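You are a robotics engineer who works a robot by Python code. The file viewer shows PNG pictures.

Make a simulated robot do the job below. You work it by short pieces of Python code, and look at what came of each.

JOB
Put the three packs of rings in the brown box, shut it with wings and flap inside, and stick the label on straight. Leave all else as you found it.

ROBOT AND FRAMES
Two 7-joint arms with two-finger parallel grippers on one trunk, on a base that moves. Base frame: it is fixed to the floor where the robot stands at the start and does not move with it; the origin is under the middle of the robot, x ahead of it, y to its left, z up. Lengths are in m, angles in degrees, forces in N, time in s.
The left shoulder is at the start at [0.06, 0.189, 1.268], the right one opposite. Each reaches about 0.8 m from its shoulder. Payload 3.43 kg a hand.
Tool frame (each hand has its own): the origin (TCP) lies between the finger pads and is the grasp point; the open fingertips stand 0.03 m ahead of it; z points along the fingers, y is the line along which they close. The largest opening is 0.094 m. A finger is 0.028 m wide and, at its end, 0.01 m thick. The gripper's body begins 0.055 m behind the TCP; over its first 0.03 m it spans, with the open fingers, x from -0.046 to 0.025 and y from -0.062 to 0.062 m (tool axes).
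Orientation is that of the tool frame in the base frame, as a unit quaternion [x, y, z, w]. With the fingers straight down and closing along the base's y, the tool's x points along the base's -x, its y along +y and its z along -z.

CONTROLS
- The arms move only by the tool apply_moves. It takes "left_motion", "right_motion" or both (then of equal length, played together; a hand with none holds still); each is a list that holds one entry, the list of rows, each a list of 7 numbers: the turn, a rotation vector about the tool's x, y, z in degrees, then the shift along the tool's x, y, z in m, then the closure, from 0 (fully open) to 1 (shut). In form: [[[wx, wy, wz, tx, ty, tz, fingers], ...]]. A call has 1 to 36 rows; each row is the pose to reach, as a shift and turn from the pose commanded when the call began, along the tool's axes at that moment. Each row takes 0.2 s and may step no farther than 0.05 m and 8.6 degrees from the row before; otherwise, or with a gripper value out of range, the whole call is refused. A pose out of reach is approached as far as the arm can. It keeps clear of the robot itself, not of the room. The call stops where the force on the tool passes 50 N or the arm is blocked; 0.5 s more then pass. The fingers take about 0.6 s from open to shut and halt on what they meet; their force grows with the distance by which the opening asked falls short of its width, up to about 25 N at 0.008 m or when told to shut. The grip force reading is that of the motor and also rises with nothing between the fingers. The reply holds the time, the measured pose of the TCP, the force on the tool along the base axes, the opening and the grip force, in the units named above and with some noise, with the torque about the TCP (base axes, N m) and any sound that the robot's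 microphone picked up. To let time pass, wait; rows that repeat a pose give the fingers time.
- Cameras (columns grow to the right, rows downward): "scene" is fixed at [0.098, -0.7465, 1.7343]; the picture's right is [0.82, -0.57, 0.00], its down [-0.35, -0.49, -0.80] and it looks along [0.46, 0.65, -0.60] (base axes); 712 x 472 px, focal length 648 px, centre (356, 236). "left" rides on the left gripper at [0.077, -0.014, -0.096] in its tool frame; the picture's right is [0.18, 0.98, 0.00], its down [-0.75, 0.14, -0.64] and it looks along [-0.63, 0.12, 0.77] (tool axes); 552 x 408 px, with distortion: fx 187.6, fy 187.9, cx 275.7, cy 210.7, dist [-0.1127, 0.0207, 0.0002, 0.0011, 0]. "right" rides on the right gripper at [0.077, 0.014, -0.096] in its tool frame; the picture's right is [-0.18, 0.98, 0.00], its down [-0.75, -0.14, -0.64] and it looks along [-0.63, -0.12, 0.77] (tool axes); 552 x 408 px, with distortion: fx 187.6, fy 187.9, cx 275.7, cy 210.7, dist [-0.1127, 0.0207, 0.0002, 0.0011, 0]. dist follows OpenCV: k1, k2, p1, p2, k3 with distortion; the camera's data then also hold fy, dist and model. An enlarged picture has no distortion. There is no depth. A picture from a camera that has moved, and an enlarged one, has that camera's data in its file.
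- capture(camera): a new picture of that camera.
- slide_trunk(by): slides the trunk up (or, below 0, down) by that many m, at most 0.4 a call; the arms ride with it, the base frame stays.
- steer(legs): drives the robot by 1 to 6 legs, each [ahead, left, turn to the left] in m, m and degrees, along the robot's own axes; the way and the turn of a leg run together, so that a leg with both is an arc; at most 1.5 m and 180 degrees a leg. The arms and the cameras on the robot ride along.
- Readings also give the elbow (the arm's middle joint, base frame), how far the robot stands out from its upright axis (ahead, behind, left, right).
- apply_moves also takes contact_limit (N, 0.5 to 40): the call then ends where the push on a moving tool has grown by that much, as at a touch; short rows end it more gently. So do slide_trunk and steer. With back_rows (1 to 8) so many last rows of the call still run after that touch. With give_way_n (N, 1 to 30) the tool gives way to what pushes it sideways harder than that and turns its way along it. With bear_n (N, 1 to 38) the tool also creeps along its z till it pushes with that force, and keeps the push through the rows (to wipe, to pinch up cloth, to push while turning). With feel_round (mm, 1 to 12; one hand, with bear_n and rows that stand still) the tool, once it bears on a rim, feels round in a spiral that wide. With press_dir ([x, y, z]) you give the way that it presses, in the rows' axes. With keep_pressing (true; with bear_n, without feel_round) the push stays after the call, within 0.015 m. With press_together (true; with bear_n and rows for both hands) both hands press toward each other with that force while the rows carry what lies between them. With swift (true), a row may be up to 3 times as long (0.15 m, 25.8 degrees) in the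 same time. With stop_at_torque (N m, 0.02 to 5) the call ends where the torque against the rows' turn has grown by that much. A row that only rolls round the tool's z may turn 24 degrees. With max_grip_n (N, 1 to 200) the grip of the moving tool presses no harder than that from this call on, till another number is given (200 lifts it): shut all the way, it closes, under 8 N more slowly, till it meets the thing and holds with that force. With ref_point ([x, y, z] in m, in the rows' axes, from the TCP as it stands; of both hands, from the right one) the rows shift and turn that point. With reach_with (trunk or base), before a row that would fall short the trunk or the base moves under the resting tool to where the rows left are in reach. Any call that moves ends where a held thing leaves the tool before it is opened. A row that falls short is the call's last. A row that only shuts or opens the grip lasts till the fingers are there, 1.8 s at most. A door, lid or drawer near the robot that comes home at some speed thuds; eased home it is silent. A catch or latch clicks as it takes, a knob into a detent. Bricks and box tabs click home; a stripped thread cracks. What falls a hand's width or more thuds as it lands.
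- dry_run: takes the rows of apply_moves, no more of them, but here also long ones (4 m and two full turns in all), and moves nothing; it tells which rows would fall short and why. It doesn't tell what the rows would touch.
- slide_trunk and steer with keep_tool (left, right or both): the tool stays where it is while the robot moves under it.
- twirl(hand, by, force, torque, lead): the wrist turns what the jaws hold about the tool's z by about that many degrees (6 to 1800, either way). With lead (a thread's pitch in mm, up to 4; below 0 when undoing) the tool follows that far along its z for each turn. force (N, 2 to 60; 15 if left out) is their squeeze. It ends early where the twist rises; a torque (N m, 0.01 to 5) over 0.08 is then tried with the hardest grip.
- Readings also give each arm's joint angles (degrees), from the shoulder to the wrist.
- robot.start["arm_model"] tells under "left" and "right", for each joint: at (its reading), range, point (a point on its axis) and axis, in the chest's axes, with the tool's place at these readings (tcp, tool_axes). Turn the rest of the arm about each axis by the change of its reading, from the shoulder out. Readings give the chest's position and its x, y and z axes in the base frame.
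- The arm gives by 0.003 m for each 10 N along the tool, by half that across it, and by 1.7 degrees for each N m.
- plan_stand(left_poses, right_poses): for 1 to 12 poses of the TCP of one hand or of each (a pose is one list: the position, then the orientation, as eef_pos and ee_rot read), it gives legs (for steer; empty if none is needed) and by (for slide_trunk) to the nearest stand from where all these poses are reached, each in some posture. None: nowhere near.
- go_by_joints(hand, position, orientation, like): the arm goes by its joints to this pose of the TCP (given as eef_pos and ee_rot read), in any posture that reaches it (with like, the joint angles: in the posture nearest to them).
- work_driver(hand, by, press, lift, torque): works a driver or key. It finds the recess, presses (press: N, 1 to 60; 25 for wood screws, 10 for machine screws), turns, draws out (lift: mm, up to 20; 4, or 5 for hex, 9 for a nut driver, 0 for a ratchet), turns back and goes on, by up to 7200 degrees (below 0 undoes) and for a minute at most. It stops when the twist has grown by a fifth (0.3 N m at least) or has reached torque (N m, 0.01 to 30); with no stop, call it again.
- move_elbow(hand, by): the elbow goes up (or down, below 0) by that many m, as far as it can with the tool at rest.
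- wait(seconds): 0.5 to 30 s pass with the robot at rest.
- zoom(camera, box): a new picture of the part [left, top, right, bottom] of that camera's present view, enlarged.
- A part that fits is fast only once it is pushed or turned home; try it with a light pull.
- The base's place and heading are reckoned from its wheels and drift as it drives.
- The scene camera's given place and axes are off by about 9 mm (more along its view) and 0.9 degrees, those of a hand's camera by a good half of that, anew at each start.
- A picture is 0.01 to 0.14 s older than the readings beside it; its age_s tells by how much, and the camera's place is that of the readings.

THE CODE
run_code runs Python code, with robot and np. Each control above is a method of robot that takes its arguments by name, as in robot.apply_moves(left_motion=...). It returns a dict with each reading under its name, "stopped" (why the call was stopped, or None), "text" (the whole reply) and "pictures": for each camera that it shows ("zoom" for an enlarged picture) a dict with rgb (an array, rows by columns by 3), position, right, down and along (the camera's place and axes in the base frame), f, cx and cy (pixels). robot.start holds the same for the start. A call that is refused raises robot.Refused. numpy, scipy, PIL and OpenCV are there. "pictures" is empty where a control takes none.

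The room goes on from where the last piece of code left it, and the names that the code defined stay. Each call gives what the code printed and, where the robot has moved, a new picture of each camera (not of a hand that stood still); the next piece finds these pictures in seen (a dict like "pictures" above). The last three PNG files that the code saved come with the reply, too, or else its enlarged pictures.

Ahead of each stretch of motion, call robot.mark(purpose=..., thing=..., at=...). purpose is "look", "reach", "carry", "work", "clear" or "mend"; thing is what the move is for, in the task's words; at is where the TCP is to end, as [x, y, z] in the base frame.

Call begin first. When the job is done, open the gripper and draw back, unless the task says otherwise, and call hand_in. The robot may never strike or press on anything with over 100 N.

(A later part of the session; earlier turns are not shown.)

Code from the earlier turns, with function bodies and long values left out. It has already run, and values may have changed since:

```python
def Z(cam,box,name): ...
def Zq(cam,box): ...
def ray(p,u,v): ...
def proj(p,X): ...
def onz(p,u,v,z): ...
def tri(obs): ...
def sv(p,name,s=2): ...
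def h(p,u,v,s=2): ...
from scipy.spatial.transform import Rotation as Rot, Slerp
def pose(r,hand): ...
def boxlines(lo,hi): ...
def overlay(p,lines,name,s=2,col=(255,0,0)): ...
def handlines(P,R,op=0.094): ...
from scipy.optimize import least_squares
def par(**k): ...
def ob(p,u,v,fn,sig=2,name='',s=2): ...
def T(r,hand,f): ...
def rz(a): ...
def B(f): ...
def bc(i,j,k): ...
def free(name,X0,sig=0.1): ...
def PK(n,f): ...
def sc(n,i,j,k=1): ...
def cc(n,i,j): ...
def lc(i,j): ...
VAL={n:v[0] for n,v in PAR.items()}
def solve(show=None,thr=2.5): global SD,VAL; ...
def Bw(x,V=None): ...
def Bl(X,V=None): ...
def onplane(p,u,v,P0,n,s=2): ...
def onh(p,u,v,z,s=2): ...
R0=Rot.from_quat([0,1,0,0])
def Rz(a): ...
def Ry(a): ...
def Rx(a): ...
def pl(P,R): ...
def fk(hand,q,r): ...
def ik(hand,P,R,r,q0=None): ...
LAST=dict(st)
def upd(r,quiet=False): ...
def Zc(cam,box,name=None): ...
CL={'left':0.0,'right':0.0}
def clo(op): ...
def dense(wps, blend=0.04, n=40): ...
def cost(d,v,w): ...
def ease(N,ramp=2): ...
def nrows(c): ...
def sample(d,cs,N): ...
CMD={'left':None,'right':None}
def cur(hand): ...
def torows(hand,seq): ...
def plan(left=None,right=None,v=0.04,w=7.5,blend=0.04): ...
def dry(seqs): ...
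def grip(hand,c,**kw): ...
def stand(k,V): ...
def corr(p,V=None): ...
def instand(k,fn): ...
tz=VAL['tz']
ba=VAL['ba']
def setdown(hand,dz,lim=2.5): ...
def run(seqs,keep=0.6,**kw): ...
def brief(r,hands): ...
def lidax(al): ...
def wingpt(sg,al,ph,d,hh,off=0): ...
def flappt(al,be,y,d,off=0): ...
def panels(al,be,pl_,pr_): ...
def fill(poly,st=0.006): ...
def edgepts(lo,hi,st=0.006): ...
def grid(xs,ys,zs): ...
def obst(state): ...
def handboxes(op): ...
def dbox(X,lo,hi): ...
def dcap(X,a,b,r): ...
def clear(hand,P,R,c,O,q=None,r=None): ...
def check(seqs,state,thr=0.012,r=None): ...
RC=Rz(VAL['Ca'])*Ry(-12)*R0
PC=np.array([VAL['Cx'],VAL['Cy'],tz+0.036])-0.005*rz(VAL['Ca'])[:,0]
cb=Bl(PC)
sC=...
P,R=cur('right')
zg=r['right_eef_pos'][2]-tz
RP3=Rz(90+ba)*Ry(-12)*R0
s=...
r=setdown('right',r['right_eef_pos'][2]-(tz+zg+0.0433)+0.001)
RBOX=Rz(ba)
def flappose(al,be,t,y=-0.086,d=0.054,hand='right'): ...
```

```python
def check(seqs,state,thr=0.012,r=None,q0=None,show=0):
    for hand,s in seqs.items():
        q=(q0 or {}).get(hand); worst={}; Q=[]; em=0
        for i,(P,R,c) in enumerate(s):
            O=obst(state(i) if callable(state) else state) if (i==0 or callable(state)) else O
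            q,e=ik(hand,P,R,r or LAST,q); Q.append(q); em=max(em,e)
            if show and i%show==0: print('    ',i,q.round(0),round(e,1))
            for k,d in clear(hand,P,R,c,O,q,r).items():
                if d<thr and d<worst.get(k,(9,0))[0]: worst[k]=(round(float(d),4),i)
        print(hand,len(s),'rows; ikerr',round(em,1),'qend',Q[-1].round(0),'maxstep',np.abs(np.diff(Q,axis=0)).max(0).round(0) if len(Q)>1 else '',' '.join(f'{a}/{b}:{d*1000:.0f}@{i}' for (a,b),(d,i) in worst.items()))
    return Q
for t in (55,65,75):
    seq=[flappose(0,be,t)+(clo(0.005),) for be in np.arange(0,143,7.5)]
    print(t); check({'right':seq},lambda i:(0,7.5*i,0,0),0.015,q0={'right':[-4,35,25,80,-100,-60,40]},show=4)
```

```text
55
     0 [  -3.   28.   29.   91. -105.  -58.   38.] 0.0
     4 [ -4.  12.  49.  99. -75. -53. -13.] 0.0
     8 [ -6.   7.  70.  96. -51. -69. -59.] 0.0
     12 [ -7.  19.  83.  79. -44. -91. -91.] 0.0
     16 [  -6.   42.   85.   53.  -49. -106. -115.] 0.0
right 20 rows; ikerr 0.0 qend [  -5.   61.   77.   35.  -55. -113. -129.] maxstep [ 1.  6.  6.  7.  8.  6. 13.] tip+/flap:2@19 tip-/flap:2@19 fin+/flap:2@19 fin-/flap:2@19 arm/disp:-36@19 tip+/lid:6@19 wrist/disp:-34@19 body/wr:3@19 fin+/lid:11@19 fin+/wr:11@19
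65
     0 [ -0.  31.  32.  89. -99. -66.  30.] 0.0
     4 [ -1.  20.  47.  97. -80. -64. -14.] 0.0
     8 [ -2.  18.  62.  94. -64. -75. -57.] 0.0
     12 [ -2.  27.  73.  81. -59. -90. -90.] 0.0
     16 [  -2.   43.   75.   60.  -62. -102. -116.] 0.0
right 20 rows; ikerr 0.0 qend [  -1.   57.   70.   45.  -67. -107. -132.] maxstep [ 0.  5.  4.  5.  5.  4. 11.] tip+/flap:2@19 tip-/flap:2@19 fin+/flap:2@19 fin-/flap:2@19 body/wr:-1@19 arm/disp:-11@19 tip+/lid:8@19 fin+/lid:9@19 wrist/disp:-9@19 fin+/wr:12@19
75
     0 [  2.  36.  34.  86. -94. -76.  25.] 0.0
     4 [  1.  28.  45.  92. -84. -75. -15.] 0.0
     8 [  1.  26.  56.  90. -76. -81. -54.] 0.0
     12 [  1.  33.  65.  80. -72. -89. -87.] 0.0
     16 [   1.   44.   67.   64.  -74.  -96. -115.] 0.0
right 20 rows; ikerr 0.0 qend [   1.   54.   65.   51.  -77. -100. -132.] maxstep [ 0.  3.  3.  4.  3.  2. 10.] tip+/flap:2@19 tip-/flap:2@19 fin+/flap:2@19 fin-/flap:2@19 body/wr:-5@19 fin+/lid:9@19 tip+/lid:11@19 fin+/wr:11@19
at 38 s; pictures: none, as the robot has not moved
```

```python
def jpath(hand,qa,qb,c,state,N=16,thr=0.03,r=None):
    O=obst(state); worst={}; X=[]
    for i,q in enumerate(np.linspace(qa,qb,N)):
        pts,R=fk(hand,q,r or LAST); X.append(pts[-1])
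        for k,d in clear(hand,pts[-1],R,c,O,q,r).items():
            if d<thr and d<worst.get(k,(9,0))[0]: worst[k]=(d,i)
    print(' '.join(f'{a}/{b}:{d*1000:.0f}@{i}' for (a,b),(d,i) in worst.items())); return np.array(X)
Pg,Rg=flappose(0,0,75)
print(fk('right',LAST['right_joint angles'],LAST)[0][-1],LAST['right_eef_pos'])
for A in ([0.0,-0.01,0.15],[-0.02,-0.1,0.15],[-0.03,-0.17,0.16],[-0.06,-0.1,0.17],[-0.04,-0.22,0.19]):
  for back in (0.06,0.09):
    qa,e=ik('right',Bw(A),RP3,LAST); qb,e2=ik('right',Pg-Rg.apply([0,0,back]),Rg,LAST,[2,36,34,86,-94,-76,25])
    print(A,back,qa.round(0),qb.round(0)); X=jpath('right',qa,qb,clo(0.03),(0,0,0,0)); print(Bl(X)[3:-1:3].round(3).tolist())
```

```text
[0.5933 0.0849 0.9389] [0.594, 0.0861, 0.939]
[0.0, -0.01, 0.15] 0.06 [-34.  35.  29.  88.  26.  22. -77.] [  10.   34.   33.   87. -102.  -79.   26.]
body/lid:-14@3 body/flap:-24@2 wrist/flap:-32@3 tip-/lid:4@1 fin-/lid:2@1 block/lid:7@3 fin-/flap:4@2 block/flap:-12@3 body/wr:-10@4 tip+/lid:4@2 fin+/lid:-7@3 wrist/lid:16@3 fin+/flap:4@3 cam/flap:0@3 arm/flap:27@3 fin-/wr:20@2 wrist/wr:21@3 tip+/wr:29@3 fin+/wr:8@3 cam/wr:26@4 tip+/flap:8@14 tip-/flap:27@15
[[0.109, -0.064, 0.163], [0.178, -0.089, 0.2], [0.192, -0.096, 0.238], [0.151, -0.108, 0.266]]
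[0.0, -0.01, 0.15] 0.09 [-34.  35.  29.  88.  26.  22. -77.] [  14.   34.   32.   87. -106.  -82.   27.]
body/lid:-14@3 body/flap:-22@2 wrist/flap:-37@3 tip-/lid:1@1 fin-/lid:-1@1 block/lid:7@3 wrist/lid:18@3 fin-/flap:7@2 block/flap:-9@2 body/wr:-8@3 tip+/lid:-2@2 fin+/lid:-5@3 fin+/flap:4@3 cam/flap:-4@3 arm/flap:28@3 fin+/wr:4@3 fin-/wr:18@2 wrist/wr:23@3 tip+/wr:30@3 cam/wr:29@3
[[0.115, -0.069, 0.166], [0.187, -0.099, 0.206], [0.2, -0.112, 0.246], [0.156, -0.13, 0.275]]
[-0.02, -0.1, 0.15] 0.06 [-23.  22.  42.  96.  38.  18. -99.] [  10.   34.   33.   87. -102.  -79.   26.]
tip-/lid:25@2 fin-/lid:27@2 body/lid:20@1 body/flap:22@1 tip-/wr:-4@2 fin-/wr:-5@2 body/wr:8@5 block/lid:20@2 block/flap:17@2 tip+/wr:-5@3 block/wr:24@2 fin+/wr:-6@4 tip+/flap:10@14 fin+/flap:27@14 tip-/flap:27@15
[[0.081, -0.149, 0.16], [0.158, -0.157, 0.197], [0.183, -0.139, 0.239], [0.149, -0.125, 0.27]]
[-0.02, -0.1, 0.15] 0.09 [-23.  22.  42.  96.  38.  18. -99.] [  14.   34.   32.   87. -106.  -82.   27.]
tip-/lid:28@1 fin-/lid:27@1 body/lid:19@1 body/flap:22@1 tip-/wr:-1@2 fin-/wr:-6@2 body/wr:13@2 block/lid:21@2 block/flap:17@2 tip+/wr:-4@3 block/wr:24@2 fin+/wr:-3@3
[[0.086, -0.154, 0.162], [0.166, -0.167, 0.203], [0.19, -0.155, 0.248], [0.153, -0.146, 0.279]]
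[-0.03, -0.17, 0.16] 0.06 [ -13.   13.   49.  101.   40.   18. -112.] [  10.   34.   33.   87. -102.  -79.   26.]
tip-/wr:24@2 fin-/wr:25@2 tip+/flap:14@14 tip-/flap:27@15
[[0.065, -0.219, 0.166], [0.147, -0.218, 0.2], [0.18, -0.18, 0.242], [0.149, -0.143, 0.273]]
[-0.03, -0.17, 0.16] 0.09 [ -13.   13.   49.  101.   40.   18. -112.] [  14.   34.   32.   87. -106.  -82.   27.]
tip-/wr:27@2 fin-/wr:27@2
[[0.069, -0.224, 0.168], [0.154, -0.228, 0.206], [0.186, -0.196, 0.251], [0.153, -0.165, 0.282]]
[-0.06, -0.1, 0.17] 0.06 [-27.  13.  46. 103.  41.  16. -99.] [  10.   34.   33.   87. -102.  -79.   26.]
tip-/wr:-1@3 fin-/wr:-6@3 tip-/lid:30@3 block/flap:24@4 tip+/wr:-5@4 tip+/lid:29@4 fin+/wr:1@4 body/wr:26@6 tip+/flap:8@14 fin+/flap:25@13 tip-/flap:27@15
[[0.05, -0.141, 0.177], [0.135, -0.147, 0.211], [0.168, -0.129, 0.25], [0.141, -0.119, 0.277]]
[-0.06, -0.1, 0.17] 0.09 [-27.  13.  46. 103.  41.  16. -99.] [  14.   34.   32.   87. -106.  -82.   27.]
tip-/wr:1@3 fin-/wr:-7@3 block/flap:26@3 tip+/wr:-0@4 fin+/wr:-5@4
[[0.055, -0.146, 0.18], [0.143, -0.156, 0.217], [0.175, -0.144, 0.259], [0.146, -0.14, 0.286]]
[-0.04, -0.22, 0.19] 0.06 [  -3.    7.   45.  109.   36.   21. -117.] [  10.   34.   33.   87. -102.  -79.   26.]
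tip+/flap:18@14 tip-/flap:27@15
[[0.053, -0.269, 0.19], [0.139, -0.262, 0.218], [0.177, -0.212, 0.253], [0.149, -0.158, 0.278]]
[-0.04, -0.22, 0.19] 0.09 [  -3.    7.   45.  109.   36.   21. -117.] [  14.   34.   32.   87. -106.  -82.   27.]

[[0.056, -0.274, 0.192], [0.145, -0.273, 0.224], [0.182, -0.227, 0.262], [0.152, -0.18, 0.286]]
at 38 s; pictures: none, as the robot has not moved
```

```python
A=Bw([-0.04,-0.215,0.19])
robot.mark(purpose='clear',thing='third pack of rings',at=A.tolist())
r=grip('right',clo(0.068))
P,R=cur('right')
s=plan(right=[(P+[-0.003,-0.008,0.075],R,None),(A,None,clo(0.03))],blend=0.04,v=0.04)
r=run(s)
Ppre=Pg-Rg.apply([0,0,0.085])
qb,e=ik('right',Ppre,Rg,LAST,[2,36,34,86,-94,-76,25])
X=jpath('right',np.array(LAST['right_joint angles']),qb,CL['right'],(0,0,0,0))
robot.mark(purpose='reach',thing='flap of the brown box',at=Pg.tolist())
def goj(hand,P,R,like):
    r=upd(robot.go_by_joints(hand=hand,position=[float(x) for x in P],orientation=[float(x) for x in R.as_quat()],like=[float(x) for x in like]),True); CMD[hand]=None; brief(r,[hand]); return r
r=goj('right',Ppre,Rg,qb)
```

```text
t 38.3 stopped: None
  right pos [0.5953, 0.0854, 0.9379] F [-0.07, 0.24, 0.09] T [-0.01, -0.01, 0.02] op 0.0678 gf 0.0 q [-33.6, 47.0, 31.6, 78.5, 32.4, 18.2, -83.4]
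right rows 9 err [-0.0005 -0.0039  0.0012] 0.35
t 40.7 stopped: None
  right pos [0.5318, -0.1272, 1.0516] F [-0.2, 0.0, -0.7] T [-0.01, -0.03, -0.02] op 0.0296 gf 0.0 q [-3.8, 4.5, 48.4, 107.6, 35.9, 21.3, -116.5]

t 43.7 stopped: None
  right pos [0.6463, -0.0844, 1.155] F [0.1, -0.4, -0.7] T [-0.01, 0.01, 0.01] op 0.0296 gf 0.1 q [13.3, 33.5, 31.5, 88.3, -105.2, -80.9, 26.5]
at 44 s; pictures: scene, right
```

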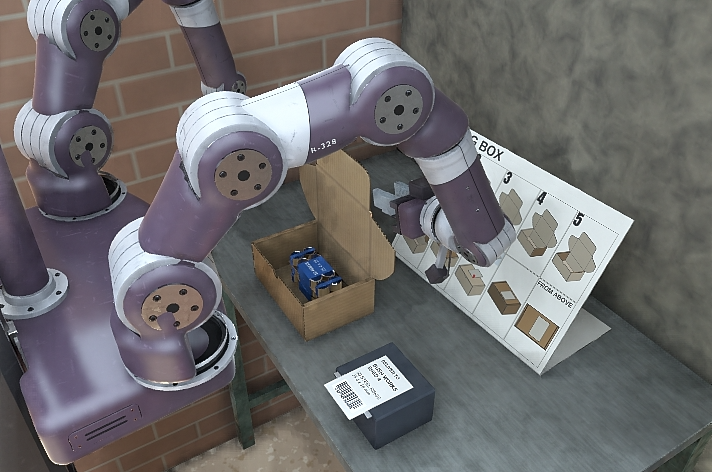

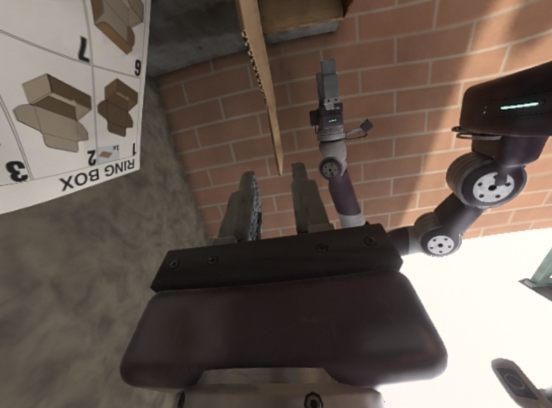

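```python
def model(state):
    return [Bw(v) for v in panels(*state).values()]+[Bw(l) for l in boxlines([-0.0727,-0.109,0],[0.0727,0.109,0.0845])]
b1=Zc('right',[180,0,380,200]); overlay(corr(b1),model((0,0,0,0)),'z1.png')
b2=Zc('scene',[240,130,420,345]); overlay(corr(b2),model((0,0,0,0)),'z2.png')
```

```text
at 44 s; pictures: z1.png, z2.png
```

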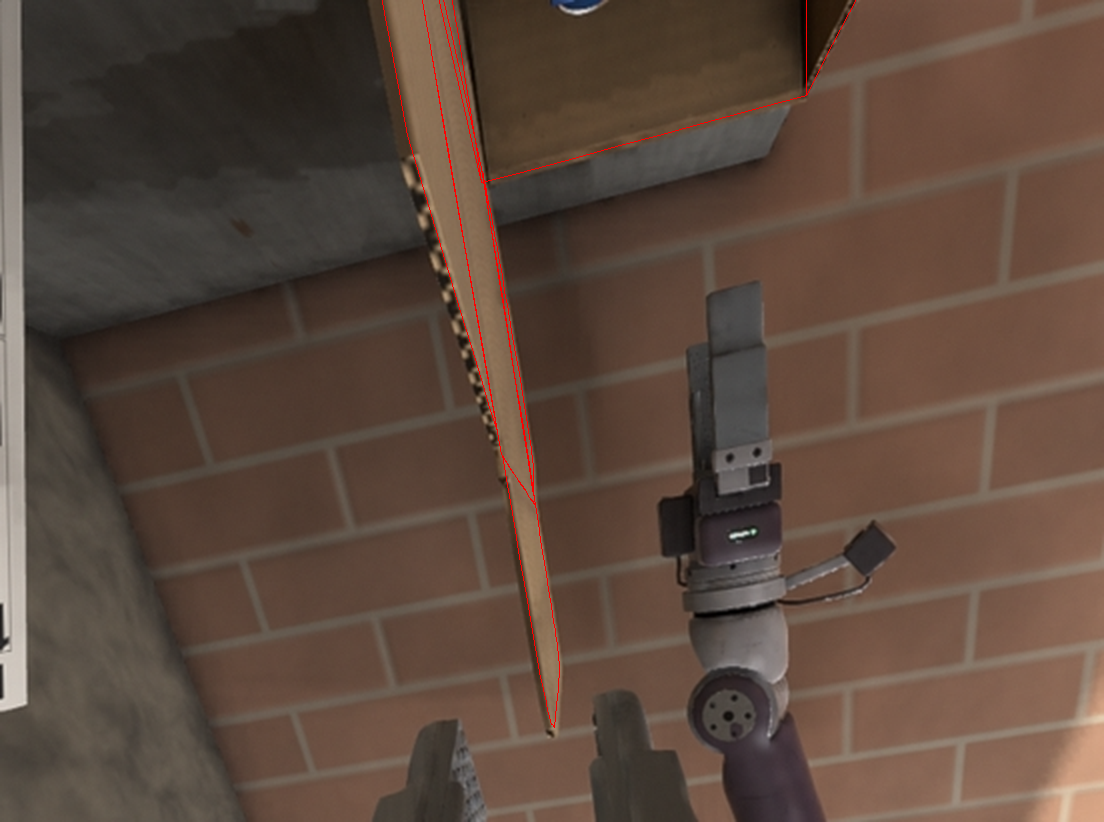

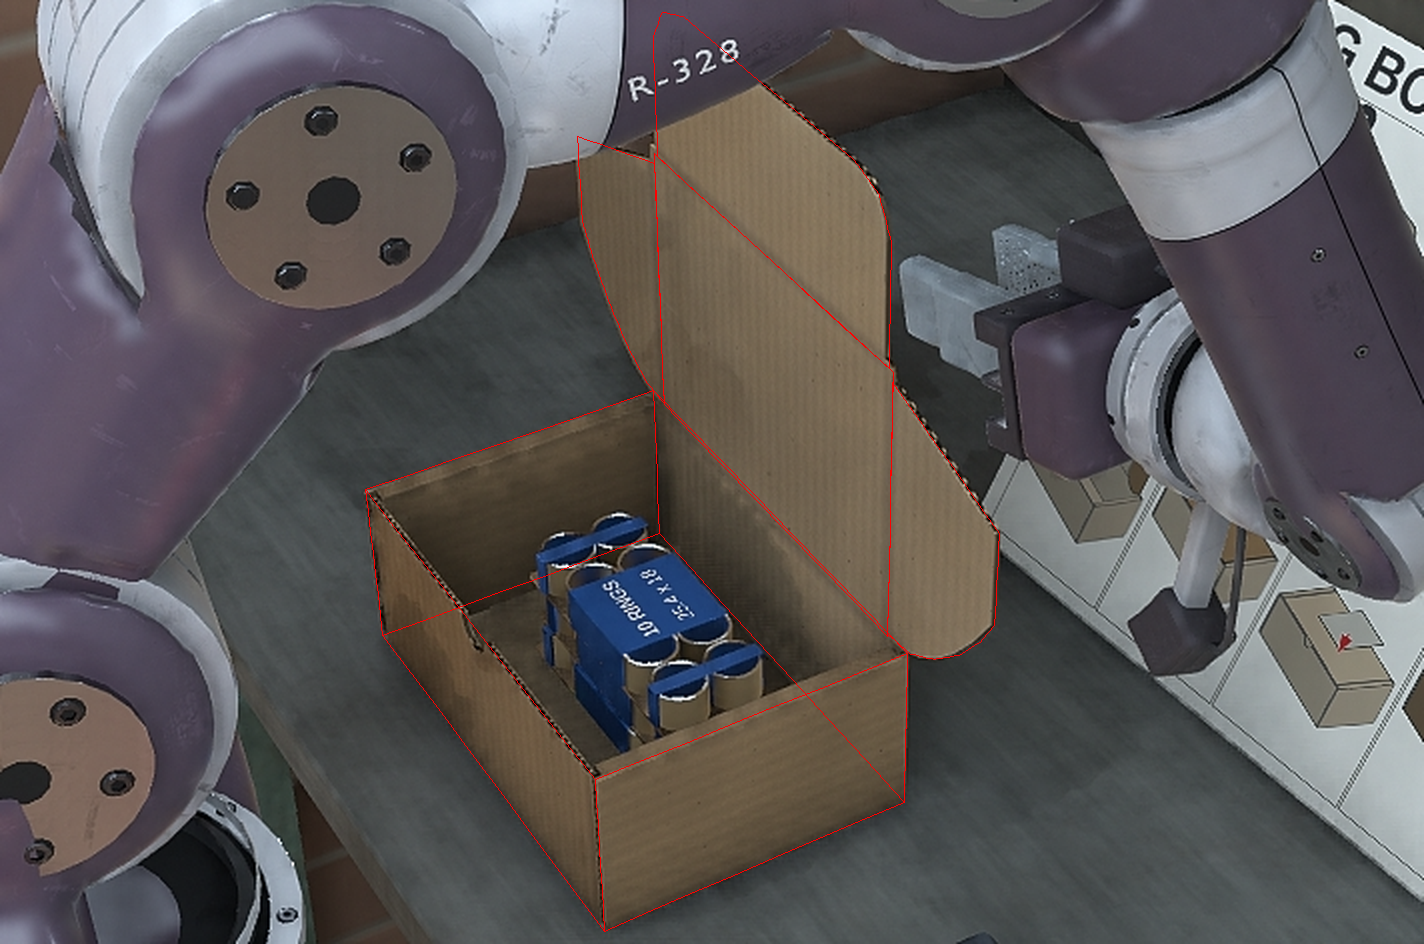

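```python
LL=0.136
Pg,Rg=flappose(0,0,75,d=0.052)
robot.mark(purpose='reach',thing='flap of the brown box',at=Pg.tolist())
s=plan(right=[(Pg-Rg.apply([0,0,0.02]),Rg,clo(0.028)),(Pg,Rg,clo(0.006))],v=0.025)
r=run(s)
def arcseq(f,a0,a1,step):
    N=nrows(abs(a1-a0)/step); w=ease(N); return [f(a0+(a1-a0)*t) for t in np.cumsum(w)/w.sum()]
seq=arcseq(lambda b:flappose(0,b,75,d=0.052)+(clo(0.006),),0,80,7.5)
robot.mark(purpose='work',thing='flap of the brown box',at=seq[-1][0].tolist())
dry({'right':arcseq(lambda b:flappose(0,b,75,d=0.052)+(clo(0.006),),0,140,7.5)})
r=run({'right':seq})
b1=Zc('right',[180,0,380,200]); overlay(corr(b1),model((0,80,0,0)),'z1.png')
```

```text
right rows 6 err [ 0.0005 -0.0008  0.001 ] 0.3
t 45.4 stopped: None
  right pos [0.6517, -0.0022, 1.1344] F [0.8, -4.1, 1.2] T [0.05, -0.07, 0.07] op 0.0065 gf 18.8 q [1.5, 35.8, 33.0, 87.3, -94.7, -75.8, 24.7]
every row is in reach
right rows 13 err [-0.0019 -0.0012  0.0011] 0.28
t 48.3 stopped: None
  right pos [0.5982, 0.0006, 1.0915] F [-0.2, -3.9, 3.6] T [0.0, 0.01, 0.07] op 0.0064 gf 17.6 q [0.7, 30.1, 60.9, 85.2, -72.7, -86.4, -76.4]
at 48 s; pictures: scene, right, z1.png
```

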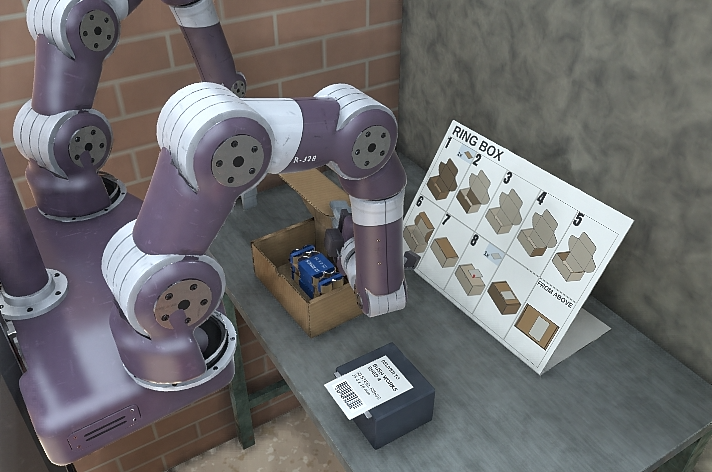

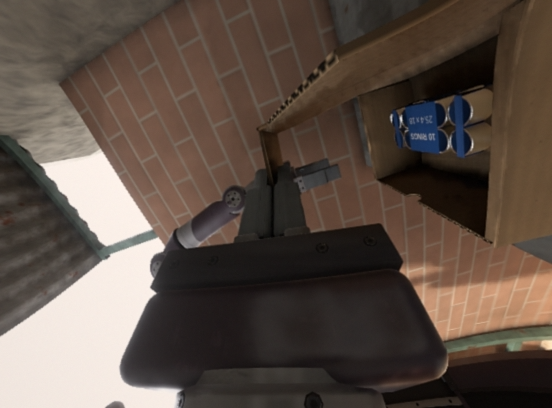

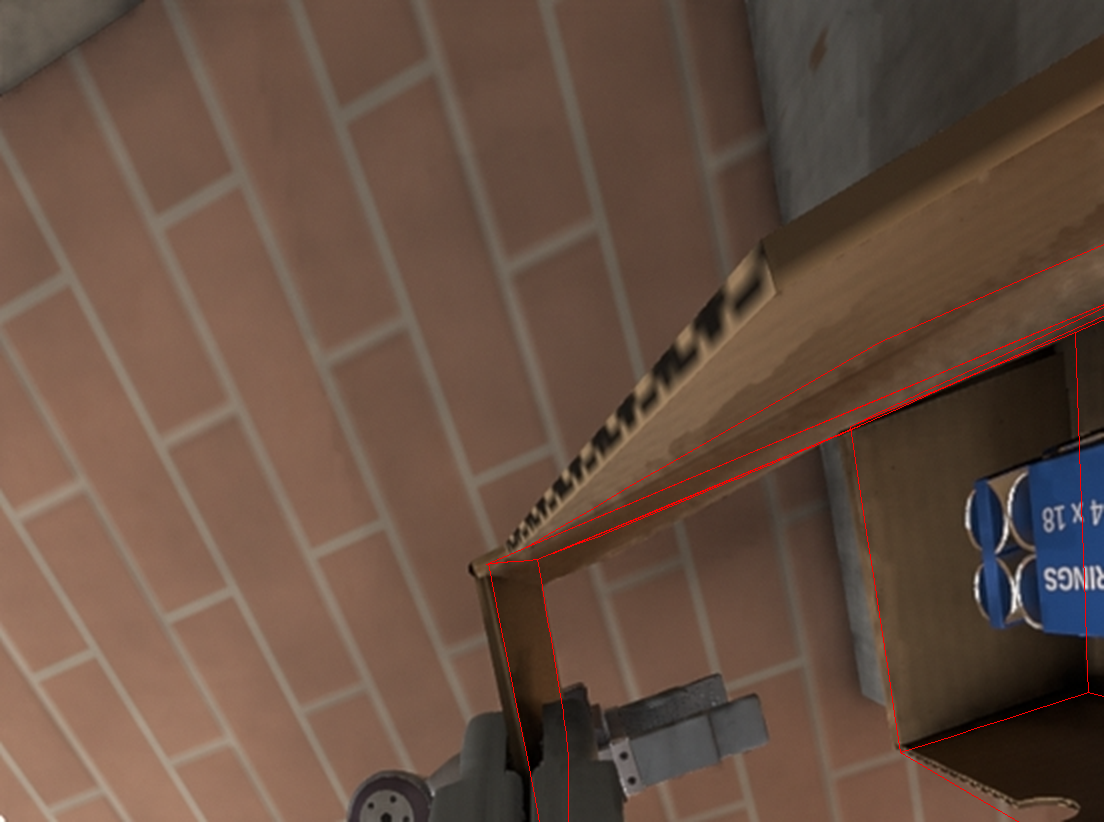

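```python
b2=Zc('scene',[240,130,420,345]); overlay(corr(b2),model((0,80,0,0)),'z2.png')
b3=Zc('right',[330,0,552,260]); overlay(corr(b3),model((0,80,0,0)),'z1.png')
b4=Zc('left',[0,30,230,400]); overlay(corr(b4),model((0,80,0,0)),'z3.png')
```

```text
at 48 s; pictures: z2.png, z1.png, z3.png
```

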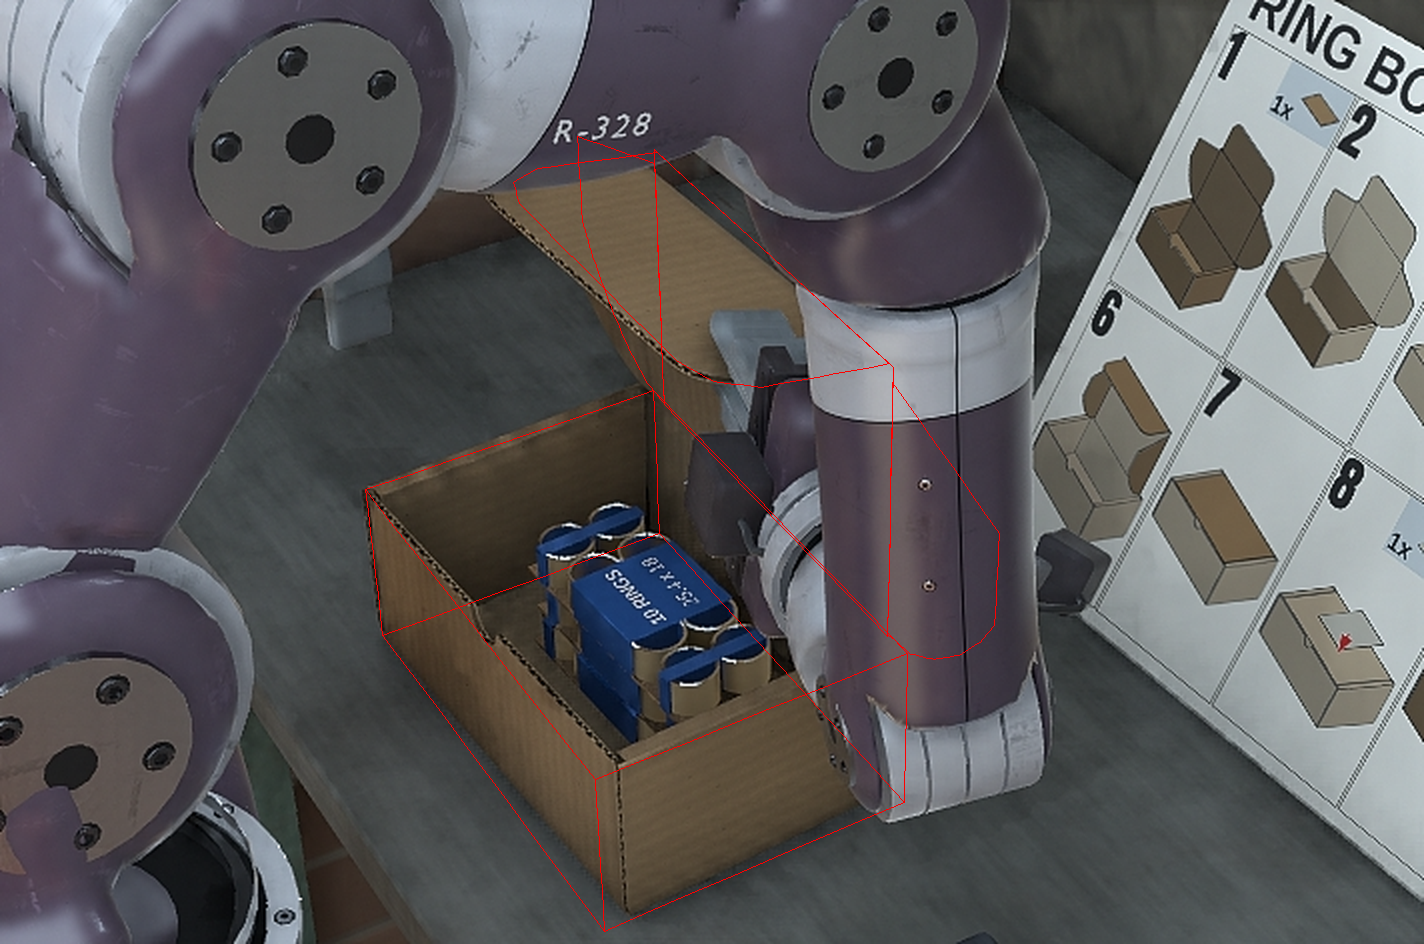

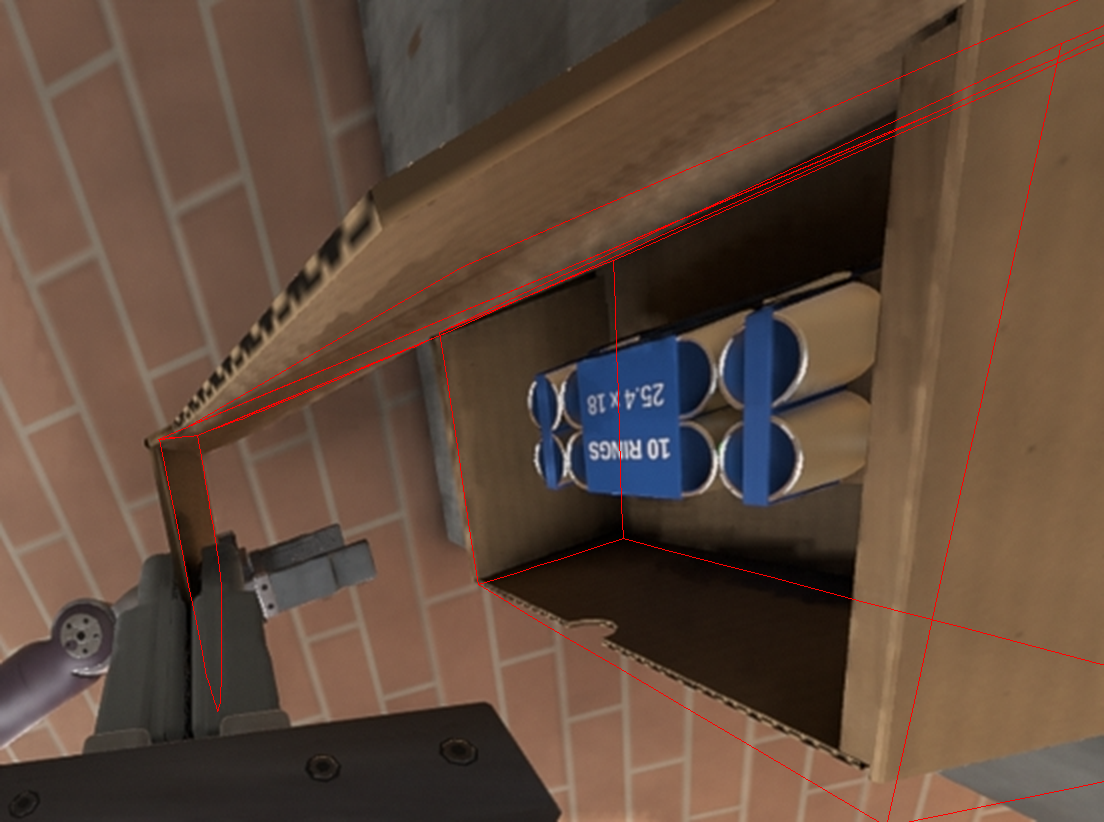

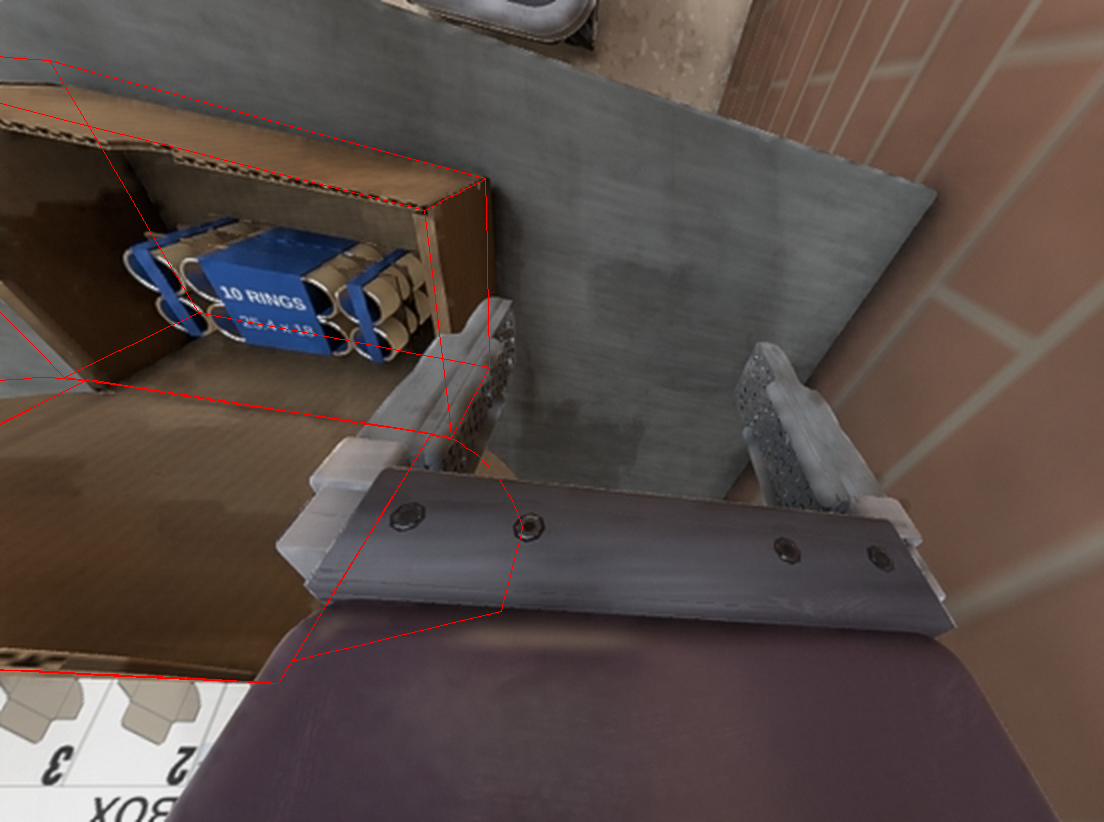

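```python
D2,W2,HH=0.0727,0.109,0.0845
def fitbox(ol,state=(0,0,0,0),freeidx=(),six=False,apply=True,fixbox=False):
    x0=np.array([VAL['bx'],VAL['by'],VAL['ba'],0,0,0]+list(state),float)
    idx=([] if fixbox else [0,1,2])+([3,4,5] if six else [])+[6+i for i in freeidx]
    def full(z): x=x0.copy(); x[idx]=z; return x
    cs=[corr(o[0]) for o in ol]
    def res(z):
        x=full(z); M=(Rz(x[2])*Rx(x[4])*Ry(x[5])).as_matrix(); r=[]
        for c,(p,u,v,f) in zip(cs,ol):
            X=f(x[6:]) if callable(f) else np.array(f,float)
            r.append((proj(c,M@X+[x[0],x[1],tz+x[3]])[0]+0.5)*2-0.5-[u,v])
        return np.ravel(r)
    o=least_squares(res,x0[idx],x_scale=np.array([.001,.001,.5,.001,.5,.5,1,1,1,1])[idx],loss='soft_l1',f_scale=4); x=full(o.x)
    print('box',x[:6],'state',x[6:].round(1),'res',o.fun.reshape(-1,2).round(0).tolist())
    if apply:
        global ba,RBOX
        VAL['bx'],VAL['by'],VAL['ba']=x[:3]; ba=x[2]; RBOX=Rz(ba)
    return x
FRT,FRB,FLT,FLB,BRT,BRB,BLT=[-D2,-W2,HH],[-D2,-W2,0],[-D2,W2,HH],[-D2,W2,0],[D2,-W2,HH],[D2,-W2,0],[D2,W2,HH]
BOX0=(VAL['bx'],VAL['by'],VAL['ba']); print(BOX0)
ol=[(b2,620,765,FRT),(b2,627,915,FRB),(b2,361,491,FLT),(b3,884,782,FRT),(b3,473,582,FLT),(b3,969,3,BRT),(b4,433,208,FLT),(b4,494,180,FLB),(b4,83,393,BRT)]
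x=fitbox(ol,six=True,apply=False); x=fitbox(ol,apply=False)
```

```text
(np.float64(0.5853916379387293), np.float64(0.08884123178781164), np.float64(-3.5097323467022705))
box [ 0.5921  0.0949 -0.6358  0.0001 -0.0176 -0.8485] state [0. 0. 0. 0.] res [[-4.0, 2.0], [0.0, 2.0], [2.0, -2.0], [-0.0, 3.0], [5.0, 2.0], [-1.0, -0.0], [-1.0, 2.0], [-3.0, 2.0], [12.0, 2.0]]
box [ 0.5906  0.0956 -0.3252  0.      0.      0.    ] state [0. 0. 0. 0.] res [[-4.0, 0.0], [-2.0, 1.0], [-1.0, -4.0], [-6.0, 2.0], [4.0, 3.0], [1.0, -2.0], [-2.0, 1.0], [-3.0, -2.0], [17.0, 1.0]]
at 48 s; pictures: none, as the robot has not moved
```

```python
C0=Bw(flappt(0,0,-0.093,0))+[0,0,0.001]
x=fitbox(ol[:-1])
ax=rz(ba)[:,1]; P,R=cur('right'); print(Bl(C0))
def rollpose(a,P=P,R=R):
    Q=Rot.from_rotvec(-ax*np.radians(a)); return C0+Q.apply(P-C0)+np.array([0.006,-0.001,0])*a/57,Q*R,CL['right']
seq=arcseq(rollpose,0,57,7)
check({'right':seq},lambda i:(3,77+57*(i+1)/len(seq),0,0),0.015)
robot.mark(purpose='work',thing='flap of the brown box',at=seq[-1][0].tolist())
r=run({'right':seq})
b3=Zc('right',[150,0,420,230]); overlay(corr(b3),model((2,135,0,0)),'z1.png')
```

```text
box [ 0.5907  0.0956 -0.261   0.      0.      0.    ] state [0. 0. 0. 0.] res [[-3.0, -0.0], [-2.0, 1.0], [-1.0, -3.0], [-6.0, 1.0], [4.0, 3.0], [-1.0, -3.0], [-2.0, 1.0], [-3.0, -2.0]]
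[ 0.0606 -0.1037  0.222 ]
right 11 rows; ikerr 0.0 qend [   1.   54.   63.   53.  -76. -101. -125.] maxstep [0. 3. 1. 4. 1. 2. 6.] tip+/flap:-2@1 tip-/flap:-2@8 fin+/flap:-2@1 fin-/flap:-2@8 body/wr:-0@10 tip+/lid:10@10 fin+/lid:11@10 fin+/wr:11@10 tip+/wr:15@10
right rows 11 err [-0.0004  0.0016  0.0007] 0.4
t 50.7 stopped: None
  right pos [0.6213, 0.0018, 1.0445] F [-0.8, -0.4, 3.5] T [0.01, 0.07, 0.01] op 0.0064 gf 17.5 q [0.6, 54.0, 63.6, 52.3, -76.3, -101.4, -125.2]
at 51 s; pictures: scene, right, z1.png
```

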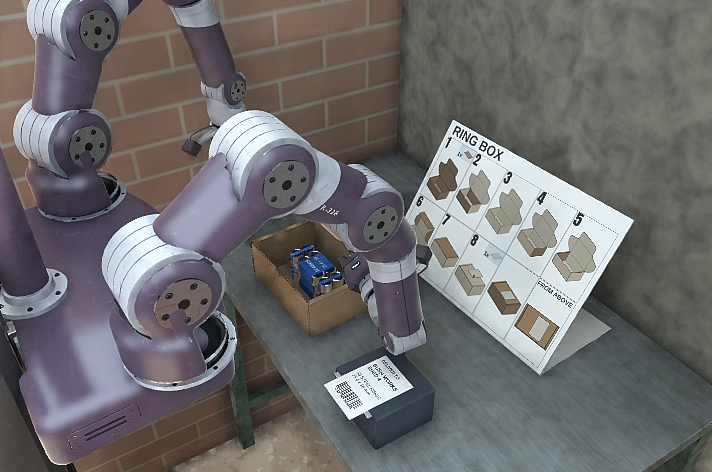

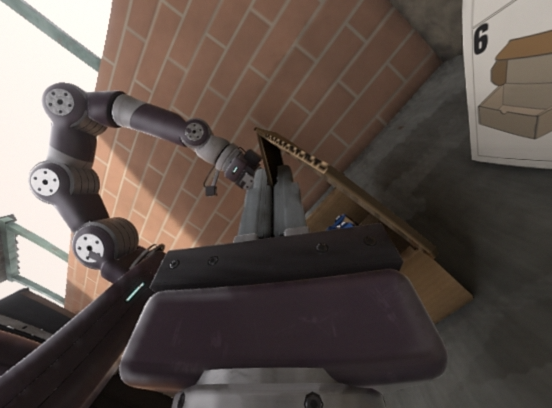

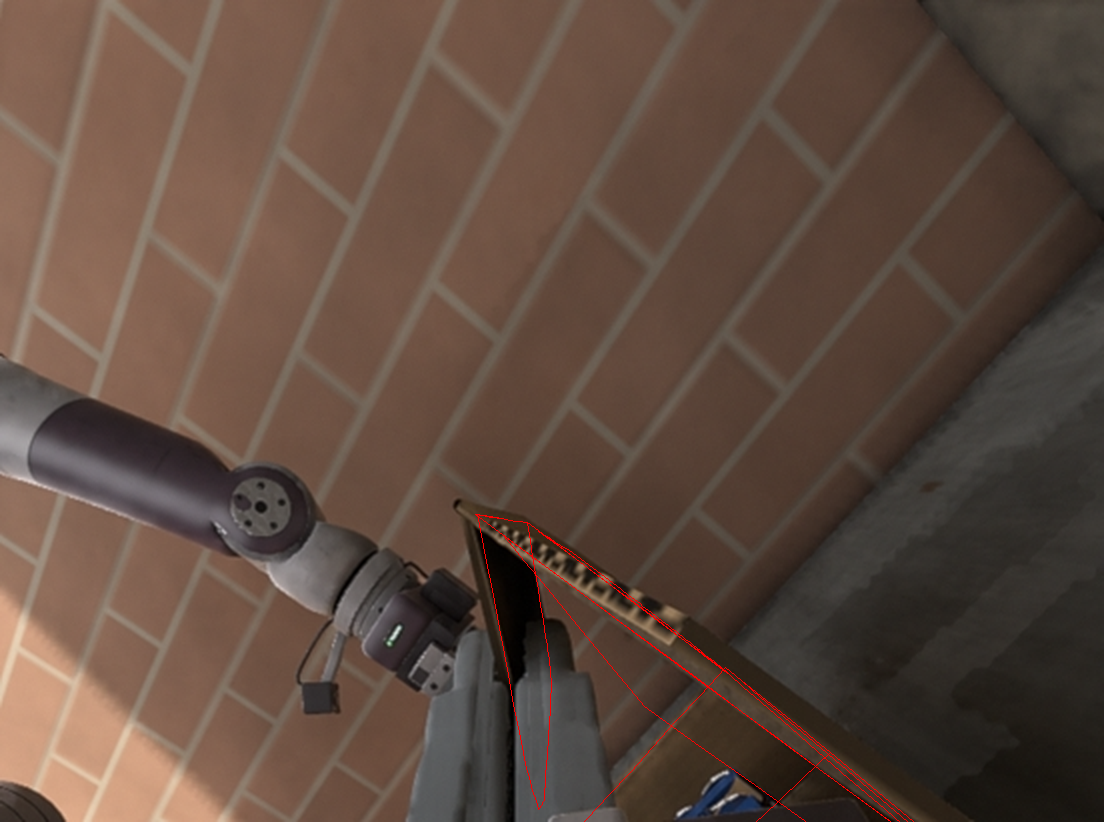

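```python
seq=arcseq(lambda a:rollpose(a)[:2]+(clo(np.interp(a,[30,57],[0.04,0.014])),),57,30,7)
robot.mark(purpose='clear',thing='flap of the brown box',at=seq[-1][0].tolist())
r=run({'right':seq})
b3=Zc('right',[150,0,500,260]); overlay(corr(b3),model((1,100,0,0)),'z1.png')
```

```text
right rows 6 err [-0.      0.0003  0.    ] 0.42
t 52.3 stopped: None
  right pos [0.6051, 0.0011, 1.064] F [0.6, -0.1, 0.6] T [0.0, 0.02, 0.0] op 0.0384 gf 0.0 q [0.7, 40.8, 66.1, 69.1, -72.8, -95.4, -104.9]
at 52 s; pictures: scene, right, z1.png
```

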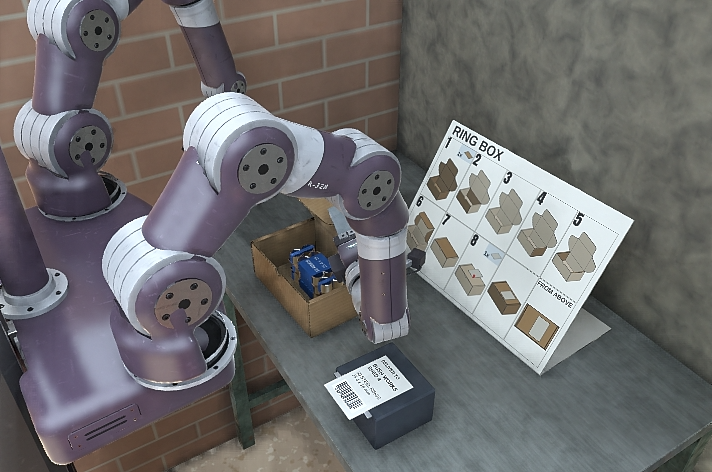

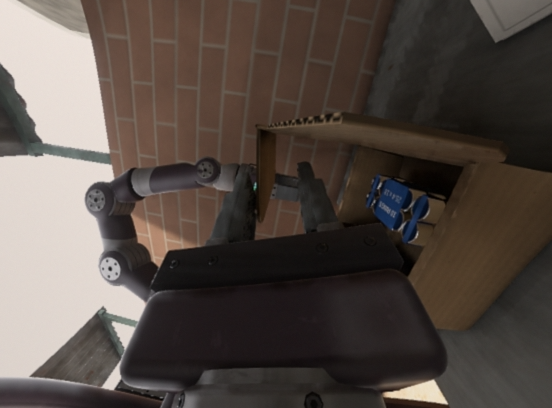

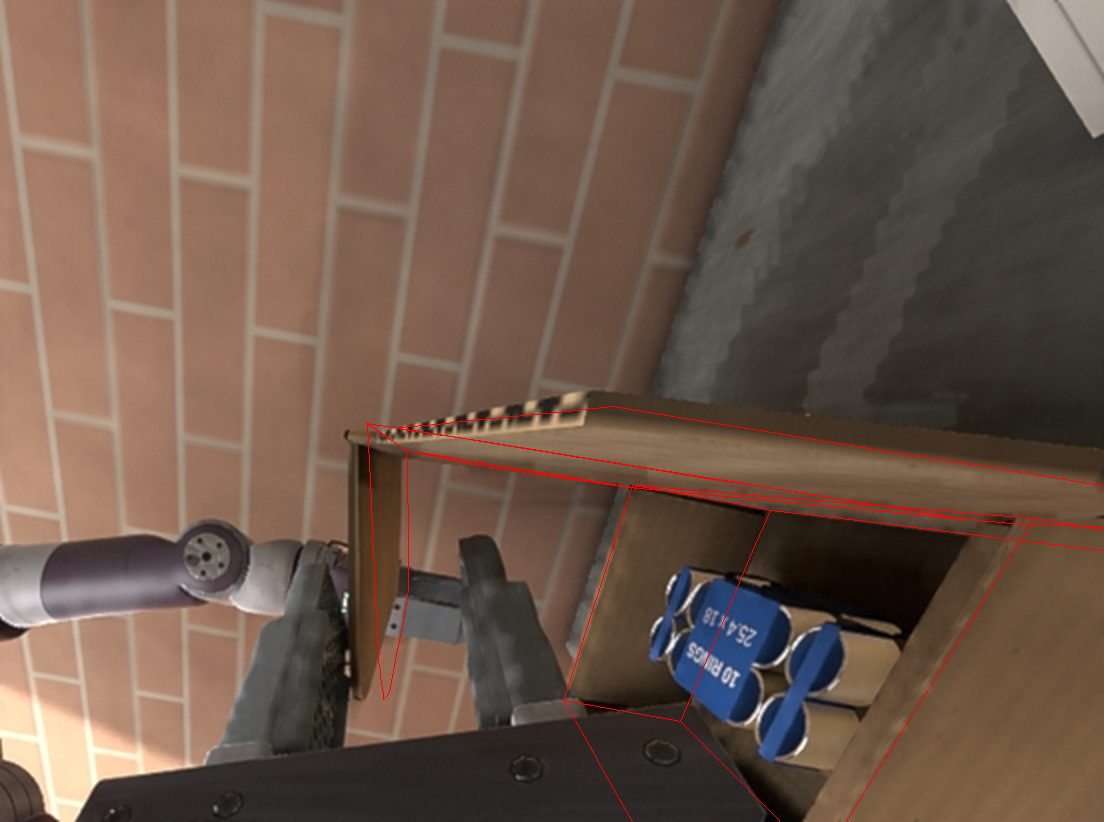

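```python
LL=0.138
b2=Zc('scene',[240,180,400,345]); overlay(corr(b2),model((3.5,95,0,0)),'z2.png')
b4=Zc('left',[0,30,230,400]); overlay(corr(b4),model((3.5,95,0,0)),'z3.png')
def Rside(hand,t,yaw=0):
    sg=1 if hand=='left' else -1
    return Rz(sg*yaw)*Rz(-sg*90)*Ry(-t)*R0   # box frame; closing along x, camera outside/below
def wingpush(hand,ph,t,al=2,op=0.094,d=0.066,hh=0.07,yaw=0,gap=0.0):
    sg=1 if hand=='left' else -1; R=Rside(hand,t,yaw)
    ys=np.sign(R.apply([0,1,0])[0])      # the rear finger
    tipc=np.array([-0.010,ys*(op/2+0.005),0.025])   # centre of a 5 mm round at the finger's upper tip corner
    X=wingpt(sg,al,ph,d+0.005-0.0065*np.radians(ph),hh,0.0065+gap)
    return Bw(X-R.apply(tipc)),RBOX*R,clo(op)
phs=np.arange(0,141,10)
seq=[wingpush('right',p,60) for p in phs]
check({'right':seq},lambda i:(2,88,0,phs[i]),0.02,q0={'right':[0,40,40,80,-90,-60,10]},show=7)
for q0 in ([30,30,30,90,60,40,-150],[30,30,30,90,-60,40,150],[30,30,30,90,100,-40,-30],[30,30,30,90,-100,-40,30]):
    seq=[wingpush('left',p,np.interp(p,[0,130],[28,52])) for p in phs]
    check({'left':seq},lambda i:(2,88,phs[i],90),0.02,q0={'left':q0},show=4)
for t in (15,25):
    seq=[(Bw([-0.0712,0.055,0.085]),RBOX*Rside('left',t),clo(0.03))]
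    check({'left':seq},(2,88,0,0),0.02,q0={'left':[0,30,30,90,60,20,-150]},show=1)
```

```text
0 [  13.   43.   39.   82. -111.  -65.   17.] 0.0
     7 [   8.   34.   48.   93. -100.  -61.    5.] 0.0
     14 [ -4.  36.  47.  90. -90. -60.   8.] 0.0
right 15 rows; ikerr 0.0 qend [ -4.  36.  47.  90. -90. -60.   8.] maxstep [2. 2. 1. 2. 2. 1. 2.] tip-/wr:1@6 fin-/wr:6@14
     0 [  27.   37.   27.   87.   34.   48. -144.] 0.0
     4 [  31.   34.   31.   92.   40.   50. -155.] 0.0
     8 [  31.   34.   35.   95.   47.   52. -163.] 0.0
     12 [  27.   52.    7.  113.   57.   54. -171.] 1.5
left 15 rows; ikerr 9.0 qend [  25.   63.  -12.  122.   60.   54. -171.] maxstep [ 2. 10. 19. 10.  3.  1.  3.] tip+/wl:-0@4 fin+/wl:2@0
     0 [ 29.  56. -12. 128.  70.  31. 171.] 79.5
     4 [ 34.  57. -12. 131.  66.  37. 171.] 61.1
     8 [ 33.  59. -12. 132.  66.  43. 171.] 44.8
     12 [ 29.  63. -12. 131.  69.  50. 171.] 38.9
left 15 rows; ikerr 79.5 qend [ 26.  64. -12. 129.  71.  52. 171.] maxstep [1. 1. 0. 1. 2. 2. 0.] tip+/wl:-0@4 fin+/wl:2@0
     0 [ 29.  56. -12. 128.  70.  31. 171.] 79.5
     4 [ 34.  57. -12. 131.  66.  37. 171.] 61.1
     8 [ 33.  59. -12. 132.  66.  43. 171.] 44.8
     12 [ 29.  63. -12. 131.  69.  50. 171.] 38.9
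left 15 rows; ikerr 79.5 qend [ 26.  64. -12. 129.  71.  52. 171.] maxstep [1. 1. 0. 1. 2. 2. 0.] tip+/wl:-0@4 fin+/wl:2@0
     0 [  27.   38.   26.   87. -146.  -48.   35.] 0.0
     4 [  31.   35.   30.   93. -140.  -50.   25.] 0.0
     8 [  31.   34.   34.   96. -133.  -52.   17.] 0.0
     12 [  28.   37.   35.   95. -126.  -57.   14.] 0.0
left 15 rows; ikerr 0.0 qend [  25.   39.   35.   93. -123.  -59.   14.] maxstep [1. 1. 1. 1. 2. 2. 3.] tip+/wl:-0@4 fin+/wl:2@0
     0 [   3.   21.   58.   96.   70.   16. -163.] 0.0
left 1 rows; ikerr 0.0 qend [   3.   21.   58.   96.   70.   16. -163.] maxstep  tip+/box:14@0 tip-/box:13@0 fin+/box:14@0 fin-/box:13@0
     0 [  10.   24.   58.   93.   72.   26. -171.] 0.0
left 1 rows; ikerr 0.0 qend [  10.   24.   58.   93.   72.   26. -171.] maxstep  tip+/box:14@0 tip-/box:13@0 fin+/box:14@0 fin-/box:13@0
at 52 s; pictures: z2.png, z3.png
```

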